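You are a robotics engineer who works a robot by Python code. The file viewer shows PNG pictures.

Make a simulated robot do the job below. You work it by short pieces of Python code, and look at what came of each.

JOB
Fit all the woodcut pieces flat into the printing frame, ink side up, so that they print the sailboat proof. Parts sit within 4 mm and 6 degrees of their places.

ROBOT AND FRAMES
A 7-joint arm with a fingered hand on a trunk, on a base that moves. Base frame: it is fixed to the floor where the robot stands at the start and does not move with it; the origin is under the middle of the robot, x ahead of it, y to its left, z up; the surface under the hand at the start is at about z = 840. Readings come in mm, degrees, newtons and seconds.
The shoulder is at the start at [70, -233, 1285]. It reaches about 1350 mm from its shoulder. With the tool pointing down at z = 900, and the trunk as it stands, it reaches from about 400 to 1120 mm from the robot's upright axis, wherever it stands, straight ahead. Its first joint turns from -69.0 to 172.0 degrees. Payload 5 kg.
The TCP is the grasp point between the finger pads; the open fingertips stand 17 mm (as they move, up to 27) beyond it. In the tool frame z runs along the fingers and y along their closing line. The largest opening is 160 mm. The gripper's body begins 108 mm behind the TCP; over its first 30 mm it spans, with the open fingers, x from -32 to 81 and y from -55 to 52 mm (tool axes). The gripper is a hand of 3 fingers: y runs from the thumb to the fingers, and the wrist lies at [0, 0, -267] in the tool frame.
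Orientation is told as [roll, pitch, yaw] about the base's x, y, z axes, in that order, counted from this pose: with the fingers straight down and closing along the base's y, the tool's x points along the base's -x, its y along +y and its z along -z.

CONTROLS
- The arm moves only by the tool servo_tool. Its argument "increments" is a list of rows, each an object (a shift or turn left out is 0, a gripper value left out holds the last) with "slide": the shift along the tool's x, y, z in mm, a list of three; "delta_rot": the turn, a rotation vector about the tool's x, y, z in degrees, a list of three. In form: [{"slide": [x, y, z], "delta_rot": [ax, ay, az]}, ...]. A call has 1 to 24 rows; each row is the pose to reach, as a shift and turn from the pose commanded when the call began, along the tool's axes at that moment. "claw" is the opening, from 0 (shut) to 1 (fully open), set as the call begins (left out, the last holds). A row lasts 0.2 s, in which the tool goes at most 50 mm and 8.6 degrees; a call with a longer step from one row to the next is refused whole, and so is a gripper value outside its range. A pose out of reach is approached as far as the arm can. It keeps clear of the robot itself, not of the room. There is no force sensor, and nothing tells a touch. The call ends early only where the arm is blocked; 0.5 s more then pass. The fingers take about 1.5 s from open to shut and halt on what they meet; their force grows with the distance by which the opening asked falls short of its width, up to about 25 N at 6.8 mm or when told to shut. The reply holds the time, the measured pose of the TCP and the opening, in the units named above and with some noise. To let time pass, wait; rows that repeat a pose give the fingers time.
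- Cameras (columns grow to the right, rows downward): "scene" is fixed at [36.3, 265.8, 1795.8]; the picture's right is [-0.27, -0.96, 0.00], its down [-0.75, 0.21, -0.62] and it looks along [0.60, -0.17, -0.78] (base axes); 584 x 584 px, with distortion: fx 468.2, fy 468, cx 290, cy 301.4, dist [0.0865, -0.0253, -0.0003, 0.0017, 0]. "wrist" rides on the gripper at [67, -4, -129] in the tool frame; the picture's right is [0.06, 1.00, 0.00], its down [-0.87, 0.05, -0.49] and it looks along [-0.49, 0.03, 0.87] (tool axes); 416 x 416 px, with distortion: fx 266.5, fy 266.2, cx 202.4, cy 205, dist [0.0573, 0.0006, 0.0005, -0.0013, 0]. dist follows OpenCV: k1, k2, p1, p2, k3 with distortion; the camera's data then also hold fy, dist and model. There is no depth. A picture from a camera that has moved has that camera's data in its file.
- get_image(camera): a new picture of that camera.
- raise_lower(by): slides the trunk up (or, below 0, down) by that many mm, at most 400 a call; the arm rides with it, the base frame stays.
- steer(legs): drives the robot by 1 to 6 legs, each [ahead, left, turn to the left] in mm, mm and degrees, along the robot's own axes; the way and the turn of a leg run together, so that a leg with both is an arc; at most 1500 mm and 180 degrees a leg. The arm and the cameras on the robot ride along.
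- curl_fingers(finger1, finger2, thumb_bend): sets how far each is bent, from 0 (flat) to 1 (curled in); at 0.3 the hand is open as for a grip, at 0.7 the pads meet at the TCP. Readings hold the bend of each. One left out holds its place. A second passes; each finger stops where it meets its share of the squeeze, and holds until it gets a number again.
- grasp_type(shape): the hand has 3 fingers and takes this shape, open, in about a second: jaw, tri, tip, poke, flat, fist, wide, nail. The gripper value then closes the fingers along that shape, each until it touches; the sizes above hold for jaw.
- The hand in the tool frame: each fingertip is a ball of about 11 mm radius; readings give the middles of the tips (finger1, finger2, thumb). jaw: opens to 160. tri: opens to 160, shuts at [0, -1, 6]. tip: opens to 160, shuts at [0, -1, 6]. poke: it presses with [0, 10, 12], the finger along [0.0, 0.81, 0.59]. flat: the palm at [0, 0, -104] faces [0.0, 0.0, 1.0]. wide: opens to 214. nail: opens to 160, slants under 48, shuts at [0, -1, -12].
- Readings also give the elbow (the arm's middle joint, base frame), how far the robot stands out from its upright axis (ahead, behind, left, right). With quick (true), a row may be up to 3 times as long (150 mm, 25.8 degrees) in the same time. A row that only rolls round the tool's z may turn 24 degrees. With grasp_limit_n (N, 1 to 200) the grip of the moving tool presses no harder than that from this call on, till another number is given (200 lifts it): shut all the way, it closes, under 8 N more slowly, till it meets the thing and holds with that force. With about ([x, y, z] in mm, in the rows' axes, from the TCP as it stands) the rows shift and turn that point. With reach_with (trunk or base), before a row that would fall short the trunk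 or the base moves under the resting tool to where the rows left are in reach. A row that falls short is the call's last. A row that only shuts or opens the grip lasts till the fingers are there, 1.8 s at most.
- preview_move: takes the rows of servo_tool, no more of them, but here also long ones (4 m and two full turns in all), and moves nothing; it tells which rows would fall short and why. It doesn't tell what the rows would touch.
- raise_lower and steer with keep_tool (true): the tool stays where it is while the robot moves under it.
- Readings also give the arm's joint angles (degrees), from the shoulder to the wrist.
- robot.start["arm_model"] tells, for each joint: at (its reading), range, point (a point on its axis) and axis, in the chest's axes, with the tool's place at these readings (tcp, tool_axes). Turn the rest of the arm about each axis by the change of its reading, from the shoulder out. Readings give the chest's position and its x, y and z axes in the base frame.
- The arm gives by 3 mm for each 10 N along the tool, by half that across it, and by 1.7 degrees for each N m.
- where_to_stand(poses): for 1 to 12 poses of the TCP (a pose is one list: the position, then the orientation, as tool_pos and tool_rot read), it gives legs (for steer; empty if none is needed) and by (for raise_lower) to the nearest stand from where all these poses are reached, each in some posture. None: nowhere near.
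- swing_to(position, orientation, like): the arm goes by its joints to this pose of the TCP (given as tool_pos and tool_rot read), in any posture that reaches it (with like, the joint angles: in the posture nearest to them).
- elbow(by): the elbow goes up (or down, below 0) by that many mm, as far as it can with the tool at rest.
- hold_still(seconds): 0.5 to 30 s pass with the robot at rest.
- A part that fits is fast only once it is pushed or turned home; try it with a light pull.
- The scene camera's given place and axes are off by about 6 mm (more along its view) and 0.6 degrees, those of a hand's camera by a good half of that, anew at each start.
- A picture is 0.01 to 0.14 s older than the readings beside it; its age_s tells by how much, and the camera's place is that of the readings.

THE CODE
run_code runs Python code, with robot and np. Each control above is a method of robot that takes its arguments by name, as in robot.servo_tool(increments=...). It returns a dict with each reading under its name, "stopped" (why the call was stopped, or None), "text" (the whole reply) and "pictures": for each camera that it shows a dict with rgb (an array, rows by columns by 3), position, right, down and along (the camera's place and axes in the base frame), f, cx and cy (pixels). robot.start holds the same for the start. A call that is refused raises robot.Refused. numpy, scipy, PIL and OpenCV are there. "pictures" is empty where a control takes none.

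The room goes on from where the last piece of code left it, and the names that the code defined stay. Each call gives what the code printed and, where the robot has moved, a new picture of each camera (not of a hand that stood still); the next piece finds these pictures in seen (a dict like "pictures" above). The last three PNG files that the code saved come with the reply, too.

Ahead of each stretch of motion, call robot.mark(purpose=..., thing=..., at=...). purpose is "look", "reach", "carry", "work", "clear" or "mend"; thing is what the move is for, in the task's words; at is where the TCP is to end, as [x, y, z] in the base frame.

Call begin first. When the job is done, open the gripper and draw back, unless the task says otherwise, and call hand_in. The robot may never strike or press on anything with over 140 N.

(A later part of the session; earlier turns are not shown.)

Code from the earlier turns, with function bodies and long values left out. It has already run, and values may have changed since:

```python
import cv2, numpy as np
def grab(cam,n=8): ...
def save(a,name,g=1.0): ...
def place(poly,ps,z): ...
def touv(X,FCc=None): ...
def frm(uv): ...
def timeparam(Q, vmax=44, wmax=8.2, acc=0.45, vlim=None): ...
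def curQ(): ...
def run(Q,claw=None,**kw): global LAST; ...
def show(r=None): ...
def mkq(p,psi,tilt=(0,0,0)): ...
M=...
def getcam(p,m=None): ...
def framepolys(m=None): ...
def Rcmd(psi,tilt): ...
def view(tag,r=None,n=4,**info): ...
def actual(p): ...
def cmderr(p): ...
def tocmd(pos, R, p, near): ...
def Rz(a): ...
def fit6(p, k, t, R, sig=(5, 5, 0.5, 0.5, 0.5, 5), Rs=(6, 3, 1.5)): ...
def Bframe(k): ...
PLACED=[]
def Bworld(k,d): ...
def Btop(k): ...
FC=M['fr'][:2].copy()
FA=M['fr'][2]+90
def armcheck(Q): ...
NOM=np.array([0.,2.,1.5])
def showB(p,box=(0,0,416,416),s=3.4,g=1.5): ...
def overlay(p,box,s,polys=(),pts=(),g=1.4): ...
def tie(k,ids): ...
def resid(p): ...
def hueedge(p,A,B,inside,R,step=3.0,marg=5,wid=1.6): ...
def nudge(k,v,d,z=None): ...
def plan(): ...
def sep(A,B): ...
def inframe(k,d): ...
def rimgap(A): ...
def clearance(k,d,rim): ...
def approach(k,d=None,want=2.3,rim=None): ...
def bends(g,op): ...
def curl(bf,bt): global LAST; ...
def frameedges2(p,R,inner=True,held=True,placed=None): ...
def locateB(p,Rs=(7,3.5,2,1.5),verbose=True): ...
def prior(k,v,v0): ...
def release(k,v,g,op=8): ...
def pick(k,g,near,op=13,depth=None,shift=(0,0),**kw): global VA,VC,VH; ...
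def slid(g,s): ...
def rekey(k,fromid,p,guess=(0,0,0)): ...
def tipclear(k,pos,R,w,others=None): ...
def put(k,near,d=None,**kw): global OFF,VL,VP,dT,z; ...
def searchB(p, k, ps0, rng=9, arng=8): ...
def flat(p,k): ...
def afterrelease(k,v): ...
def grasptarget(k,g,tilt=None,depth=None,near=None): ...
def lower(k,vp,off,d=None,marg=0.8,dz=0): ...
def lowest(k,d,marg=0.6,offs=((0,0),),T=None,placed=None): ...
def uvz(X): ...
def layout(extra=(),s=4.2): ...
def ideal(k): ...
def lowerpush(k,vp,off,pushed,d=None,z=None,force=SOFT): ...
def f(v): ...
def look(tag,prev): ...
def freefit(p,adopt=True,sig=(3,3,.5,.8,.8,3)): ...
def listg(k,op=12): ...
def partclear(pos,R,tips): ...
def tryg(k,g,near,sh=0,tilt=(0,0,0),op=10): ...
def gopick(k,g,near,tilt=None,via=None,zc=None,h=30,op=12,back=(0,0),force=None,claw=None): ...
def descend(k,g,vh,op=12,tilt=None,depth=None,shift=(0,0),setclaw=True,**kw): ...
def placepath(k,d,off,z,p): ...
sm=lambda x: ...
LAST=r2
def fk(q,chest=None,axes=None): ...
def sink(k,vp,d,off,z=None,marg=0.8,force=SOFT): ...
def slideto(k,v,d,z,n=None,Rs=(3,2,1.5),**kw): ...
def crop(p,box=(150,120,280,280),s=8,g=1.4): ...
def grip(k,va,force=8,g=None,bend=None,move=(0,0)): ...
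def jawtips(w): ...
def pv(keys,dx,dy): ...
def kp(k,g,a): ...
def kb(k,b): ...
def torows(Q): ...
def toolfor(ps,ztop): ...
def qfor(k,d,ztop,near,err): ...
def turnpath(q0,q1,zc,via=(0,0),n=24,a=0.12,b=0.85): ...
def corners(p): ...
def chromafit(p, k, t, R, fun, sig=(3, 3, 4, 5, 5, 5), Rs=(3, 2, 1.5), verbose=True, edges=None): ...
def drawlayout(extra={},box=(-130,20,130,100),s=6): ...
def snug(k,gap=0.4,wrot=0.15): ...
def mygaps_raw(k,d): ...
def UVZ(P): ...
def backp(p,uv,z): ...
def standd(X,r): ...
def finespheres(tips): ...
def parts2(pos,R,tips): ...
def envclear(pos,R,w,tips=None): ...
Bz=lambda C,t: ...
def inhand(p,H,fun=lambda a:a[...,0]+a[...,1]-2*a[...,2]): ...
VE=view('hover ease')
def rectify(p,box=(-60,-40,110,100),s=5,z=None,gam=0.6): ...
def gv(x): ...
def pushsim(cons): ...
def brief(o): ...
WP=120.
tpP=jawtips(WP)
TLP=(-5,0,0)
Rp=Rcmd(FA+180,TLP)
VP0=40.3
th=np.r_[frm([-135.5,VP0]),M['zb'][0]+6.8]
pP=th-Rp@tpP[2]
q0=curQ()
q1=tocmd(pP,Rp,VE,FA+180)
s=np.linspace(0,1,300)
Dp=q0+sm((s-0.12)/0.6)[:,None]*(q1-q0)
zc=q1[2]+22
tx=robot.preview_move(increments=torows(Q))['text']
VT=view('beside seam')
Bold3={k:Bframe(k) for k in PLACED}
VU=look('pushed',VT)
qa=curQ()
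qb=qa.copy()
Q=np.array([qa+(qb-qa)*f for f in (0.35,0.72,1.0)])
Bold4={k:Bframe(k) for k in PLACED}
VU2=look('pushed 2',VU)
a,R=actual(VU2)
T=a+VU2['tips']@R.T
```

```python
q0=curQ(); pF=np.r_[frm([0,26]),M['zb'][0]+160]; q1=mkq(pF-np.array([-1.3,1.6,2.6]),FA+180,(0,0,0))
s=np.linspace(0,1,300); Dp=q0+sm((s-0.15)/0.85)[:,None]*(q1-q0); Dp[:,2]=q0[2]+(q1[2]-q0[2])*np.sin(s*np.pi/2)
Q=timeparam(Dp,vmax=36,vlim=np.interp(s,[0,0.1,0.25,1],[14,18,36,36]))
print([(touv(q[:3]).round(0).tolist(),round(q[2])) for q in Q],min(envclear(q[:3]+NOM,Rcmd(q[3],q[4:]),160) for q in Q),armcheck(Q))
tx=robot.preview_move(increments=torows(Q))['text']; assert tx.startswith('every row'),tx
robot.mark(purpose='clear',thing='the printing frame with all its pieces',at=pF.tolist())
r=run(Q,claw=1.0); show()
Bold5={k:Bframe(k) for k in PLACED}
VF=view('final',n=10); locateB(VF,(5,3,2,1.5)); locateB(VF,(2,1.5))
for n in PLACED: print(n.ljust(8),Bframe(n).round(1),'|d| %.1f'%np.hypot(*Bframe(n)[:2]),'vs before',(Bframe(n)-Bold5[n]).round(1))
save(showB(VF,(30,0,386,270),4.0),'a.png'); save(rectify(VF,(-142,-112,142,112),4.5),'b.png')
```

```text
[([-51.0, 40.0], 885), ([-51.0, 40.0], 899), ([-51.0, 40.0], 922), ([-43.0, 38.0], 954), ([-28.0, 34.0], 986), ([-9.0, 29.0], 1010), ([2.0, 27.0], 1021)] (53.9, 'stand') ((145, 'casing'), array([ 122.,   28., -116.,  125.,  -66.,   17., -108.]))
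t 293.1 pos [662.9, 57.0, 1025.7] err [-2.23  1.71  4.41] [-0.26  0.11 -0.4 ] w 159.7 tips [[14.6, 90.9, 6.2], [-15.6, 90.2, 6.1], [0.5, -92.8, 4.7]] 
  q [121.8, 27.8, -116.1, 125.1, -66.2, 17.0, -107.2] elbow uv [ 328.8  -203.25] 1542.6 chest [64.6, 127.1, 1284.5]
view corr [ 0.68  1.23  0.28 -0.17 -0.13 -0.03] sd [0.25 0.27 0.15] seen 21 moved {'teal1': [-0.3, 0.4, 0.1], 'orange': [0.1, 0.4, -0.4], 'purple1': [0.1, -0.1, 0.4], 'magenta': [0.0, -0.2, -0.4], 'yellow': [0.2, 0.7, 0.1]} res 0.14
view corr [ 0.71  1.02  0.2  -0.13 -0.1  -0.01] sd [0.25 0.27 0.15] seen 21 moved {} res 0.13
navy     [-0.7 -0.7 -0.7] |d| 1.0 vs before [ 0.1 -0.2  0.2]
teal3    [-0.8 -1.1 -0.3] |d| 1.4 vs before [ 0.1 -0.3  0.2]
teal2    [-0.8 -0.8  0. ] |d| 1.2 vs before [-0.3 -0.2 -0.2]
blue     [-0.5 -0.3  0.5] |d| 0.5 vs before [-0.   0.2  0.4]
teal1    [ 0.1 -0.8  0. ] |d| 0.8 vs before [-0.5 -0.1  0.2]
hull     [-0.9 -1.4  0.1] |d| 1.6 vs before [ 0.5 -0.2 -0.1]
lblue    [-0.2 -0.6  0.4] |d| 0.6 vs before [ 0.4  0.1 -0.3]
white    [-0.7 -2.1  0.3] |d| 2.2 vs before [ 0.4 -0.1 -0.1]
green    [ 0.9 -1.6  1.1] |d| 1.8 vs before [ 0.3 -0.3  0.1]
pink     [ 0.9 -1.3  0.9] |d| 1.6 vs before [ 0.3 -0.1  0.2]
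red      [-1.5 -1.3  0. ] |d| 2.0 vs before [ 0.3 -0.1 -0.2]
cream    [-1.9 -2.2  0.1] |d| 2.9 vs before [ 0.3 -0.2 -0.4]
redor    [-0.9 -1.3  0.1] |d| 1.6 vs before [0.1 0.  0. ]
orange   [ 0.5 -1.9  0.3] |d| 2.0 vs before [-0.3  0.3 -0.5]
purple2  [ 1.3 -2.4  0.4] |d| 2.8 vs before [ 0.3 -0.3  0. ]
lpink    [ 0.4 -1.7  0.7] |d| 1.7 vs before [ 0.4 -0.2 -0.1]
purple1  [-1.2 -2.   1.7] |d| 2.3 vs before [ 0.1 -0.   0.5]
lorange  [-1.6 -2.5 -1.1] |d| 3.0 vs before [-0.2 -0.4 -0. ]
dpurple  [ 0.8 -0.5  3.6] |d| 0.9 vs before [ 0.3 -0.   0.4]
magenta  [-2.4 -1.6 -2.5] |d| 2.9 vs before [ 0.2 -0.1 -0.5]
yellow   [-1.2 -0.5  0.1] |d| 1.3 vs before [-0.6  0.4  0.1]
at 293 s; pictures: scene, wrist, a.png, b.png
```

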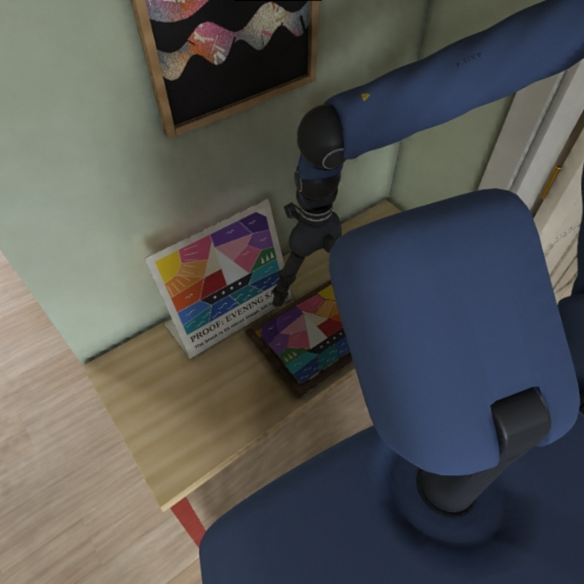

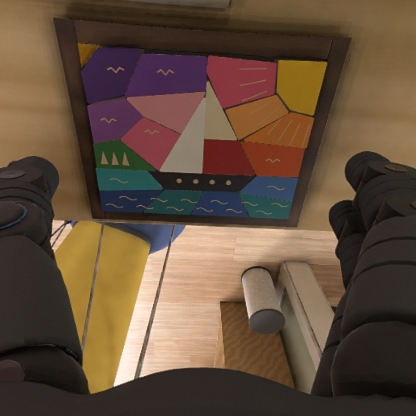

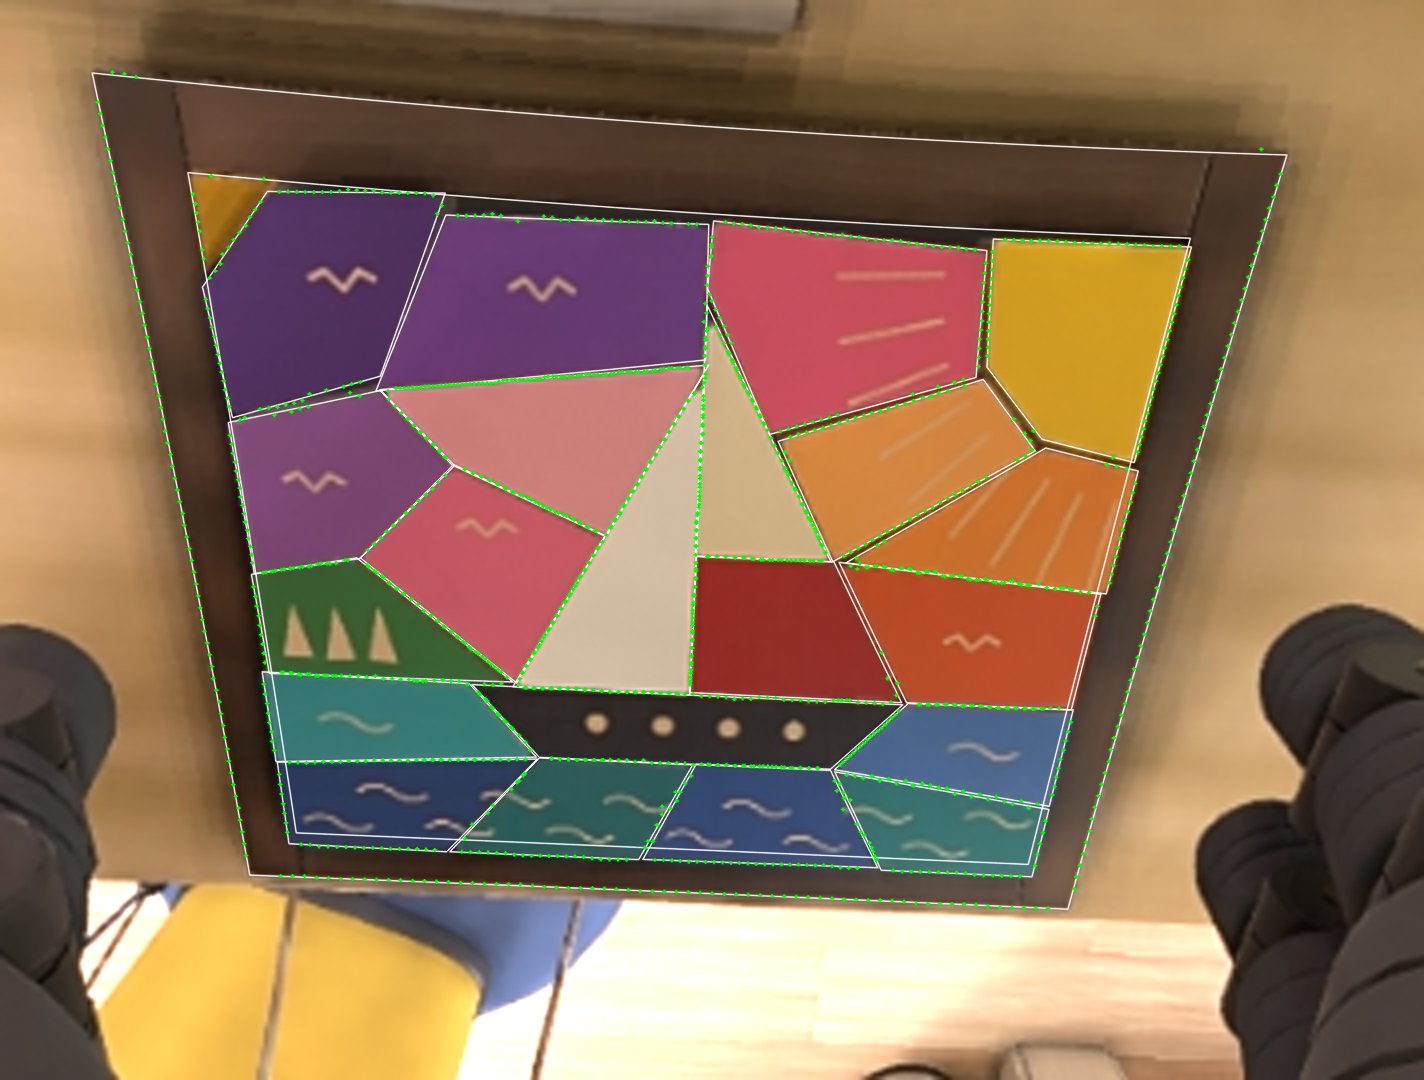

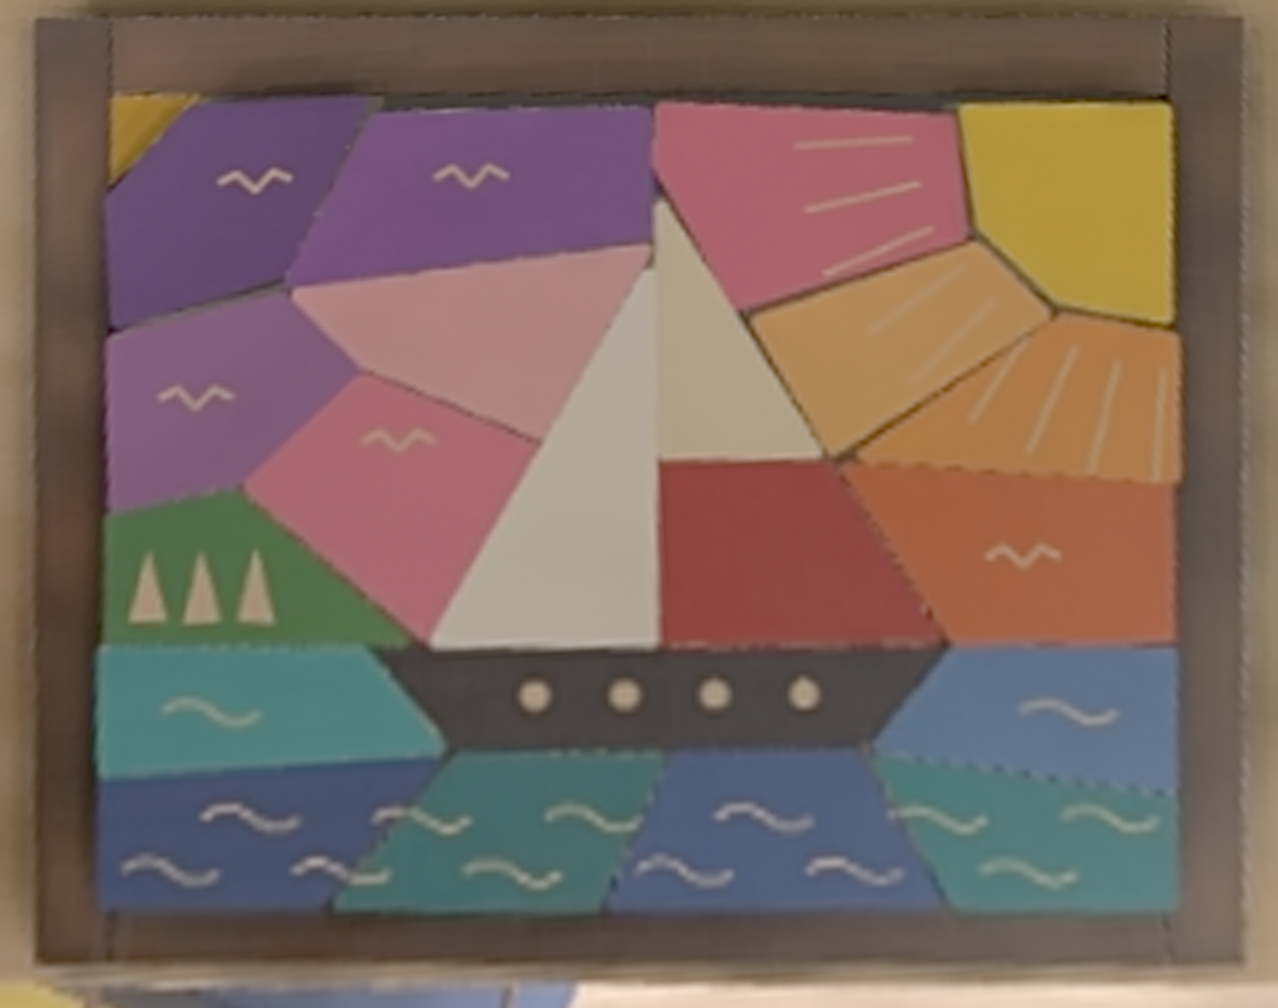

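```python
SC=grab('scene',8); c=getcam(SC)
for k in ['dpurple','purple2','purple1','green','teal3','navy']:
    ps=M['B_'+k]; f=fit6(VU2,k,np.r_[ps[:2],M['zb'][0]],Rz(ps[2]),sig=(3,3,4,5,5,5),Rs=(2,1.5))
    if f: print(k,'dz %.1f+-%.1f'%(f['v'][2],f['sd'][2]),f['v'][3:5].round(1),f['sd'][3:5].round(1))
polys=[Btop(k) for k in PLACED]+[place(a,M['fr'],M['fd'][3]) for a in framepolys()]
save(overlay(c,(235,270,365,405),8,polys,(),1.7),'a.png')
s0=np.asarray(robot.start['pictures']['scene']['rgb'])
save(np.concatenate([cv2.resize(np.asarray(x,np.uint8)[180:420,70:370],None,fx=2.6,fy=2.6,interpolation=cv2.INTER_CUBIC) for x in (s0,np.clip(SC['rgb'],0,255))],1),'b.png')
print(LAST['grip_width'],LAST['tool_pos'])
```

```text
dpurple dz 0.2+-0.3 [-1.6 -0.4] [0.8 0.7]
purple2 dz 0.2+-0.5 [ 0.1 -0.2] [0.4 0.5]
purple1 dz 2.0+-0.5 [2.4 0.4] [0.9 0.7]
green dz 1.5+-0.8 [ 1.6 -0.7] [0.4 0.6]
teal3 dz 0.3+-0.7 [-0.6  0.8] [0.6 0.6]
navy dz 1.6+-0.6 [-0.2 -0.8] [0.6 0.4]
159.7 [662.9, 57.0, 1025.7]
at 293 s; pictures: a.png, b.png
```

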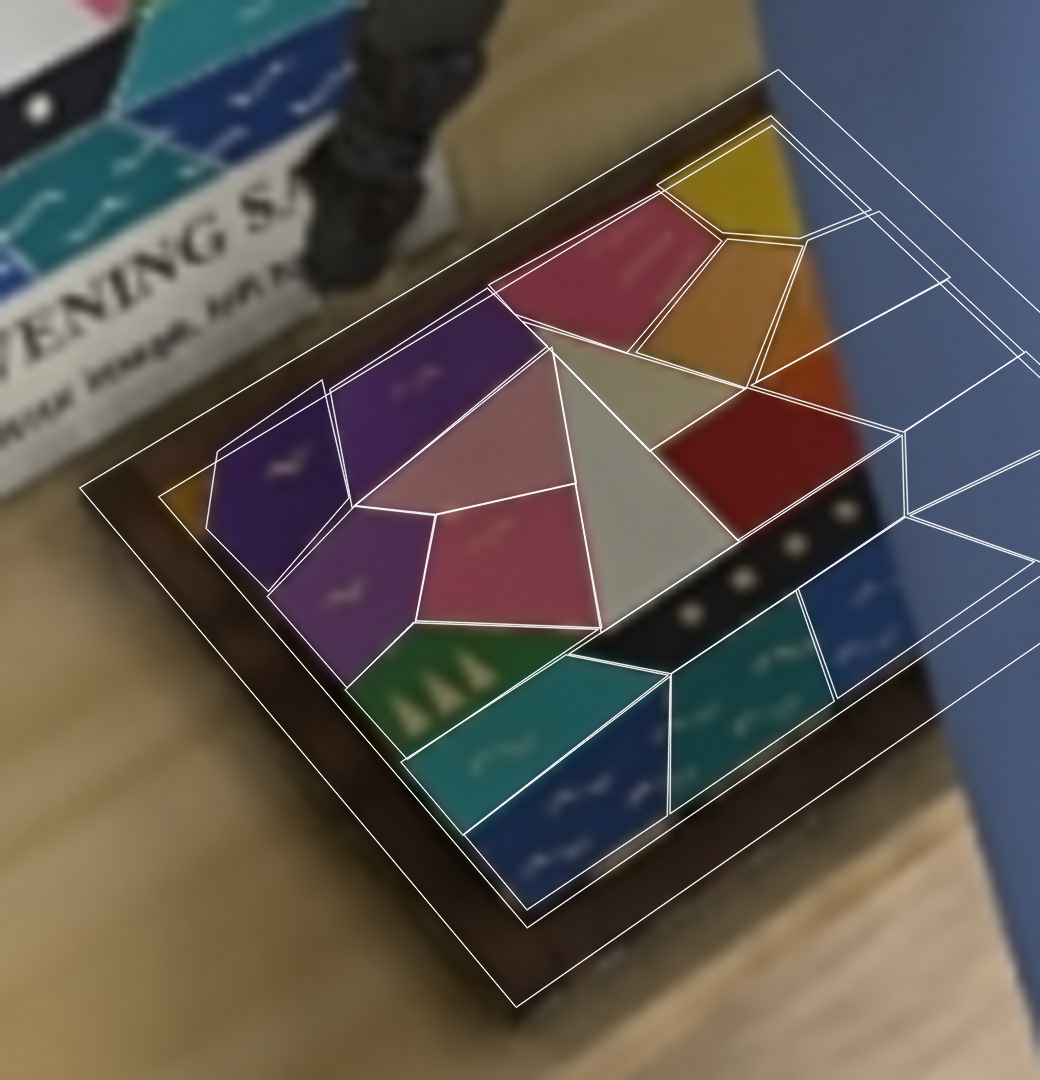

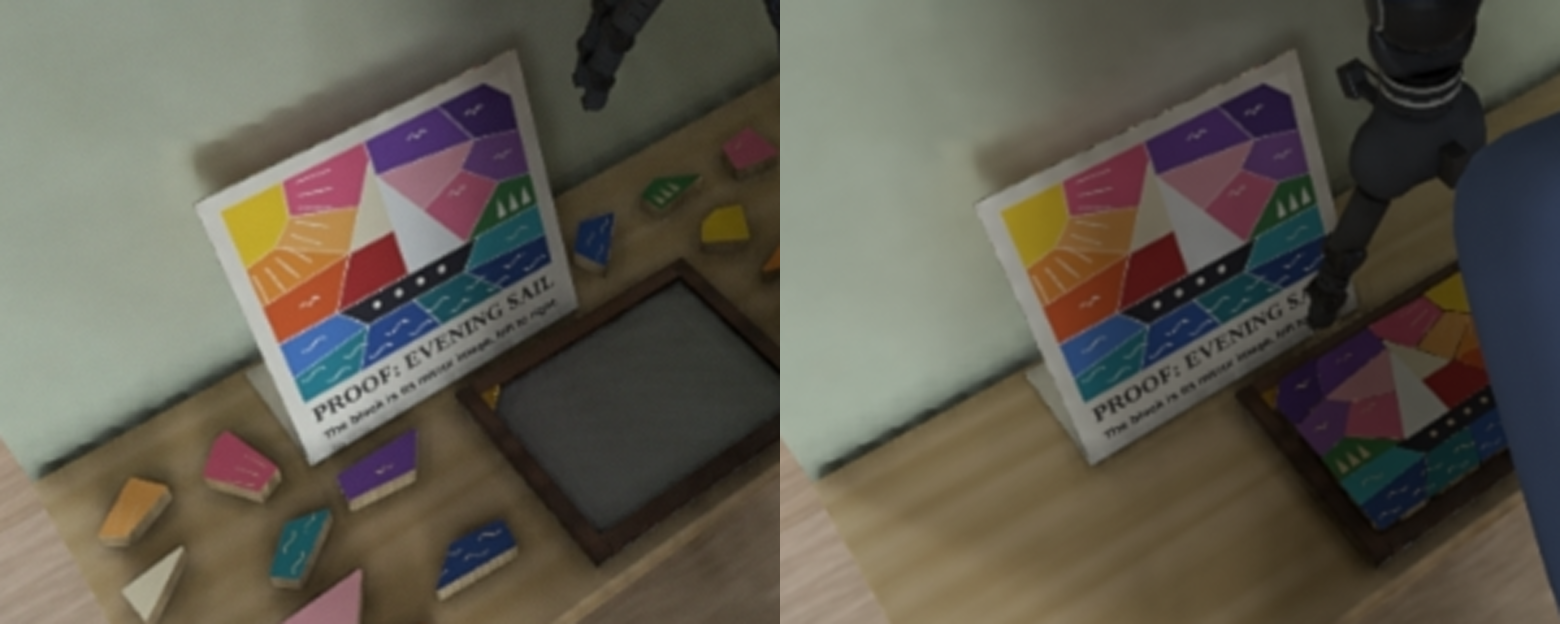

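Request:
hand_in()

```text
Handed in.
```

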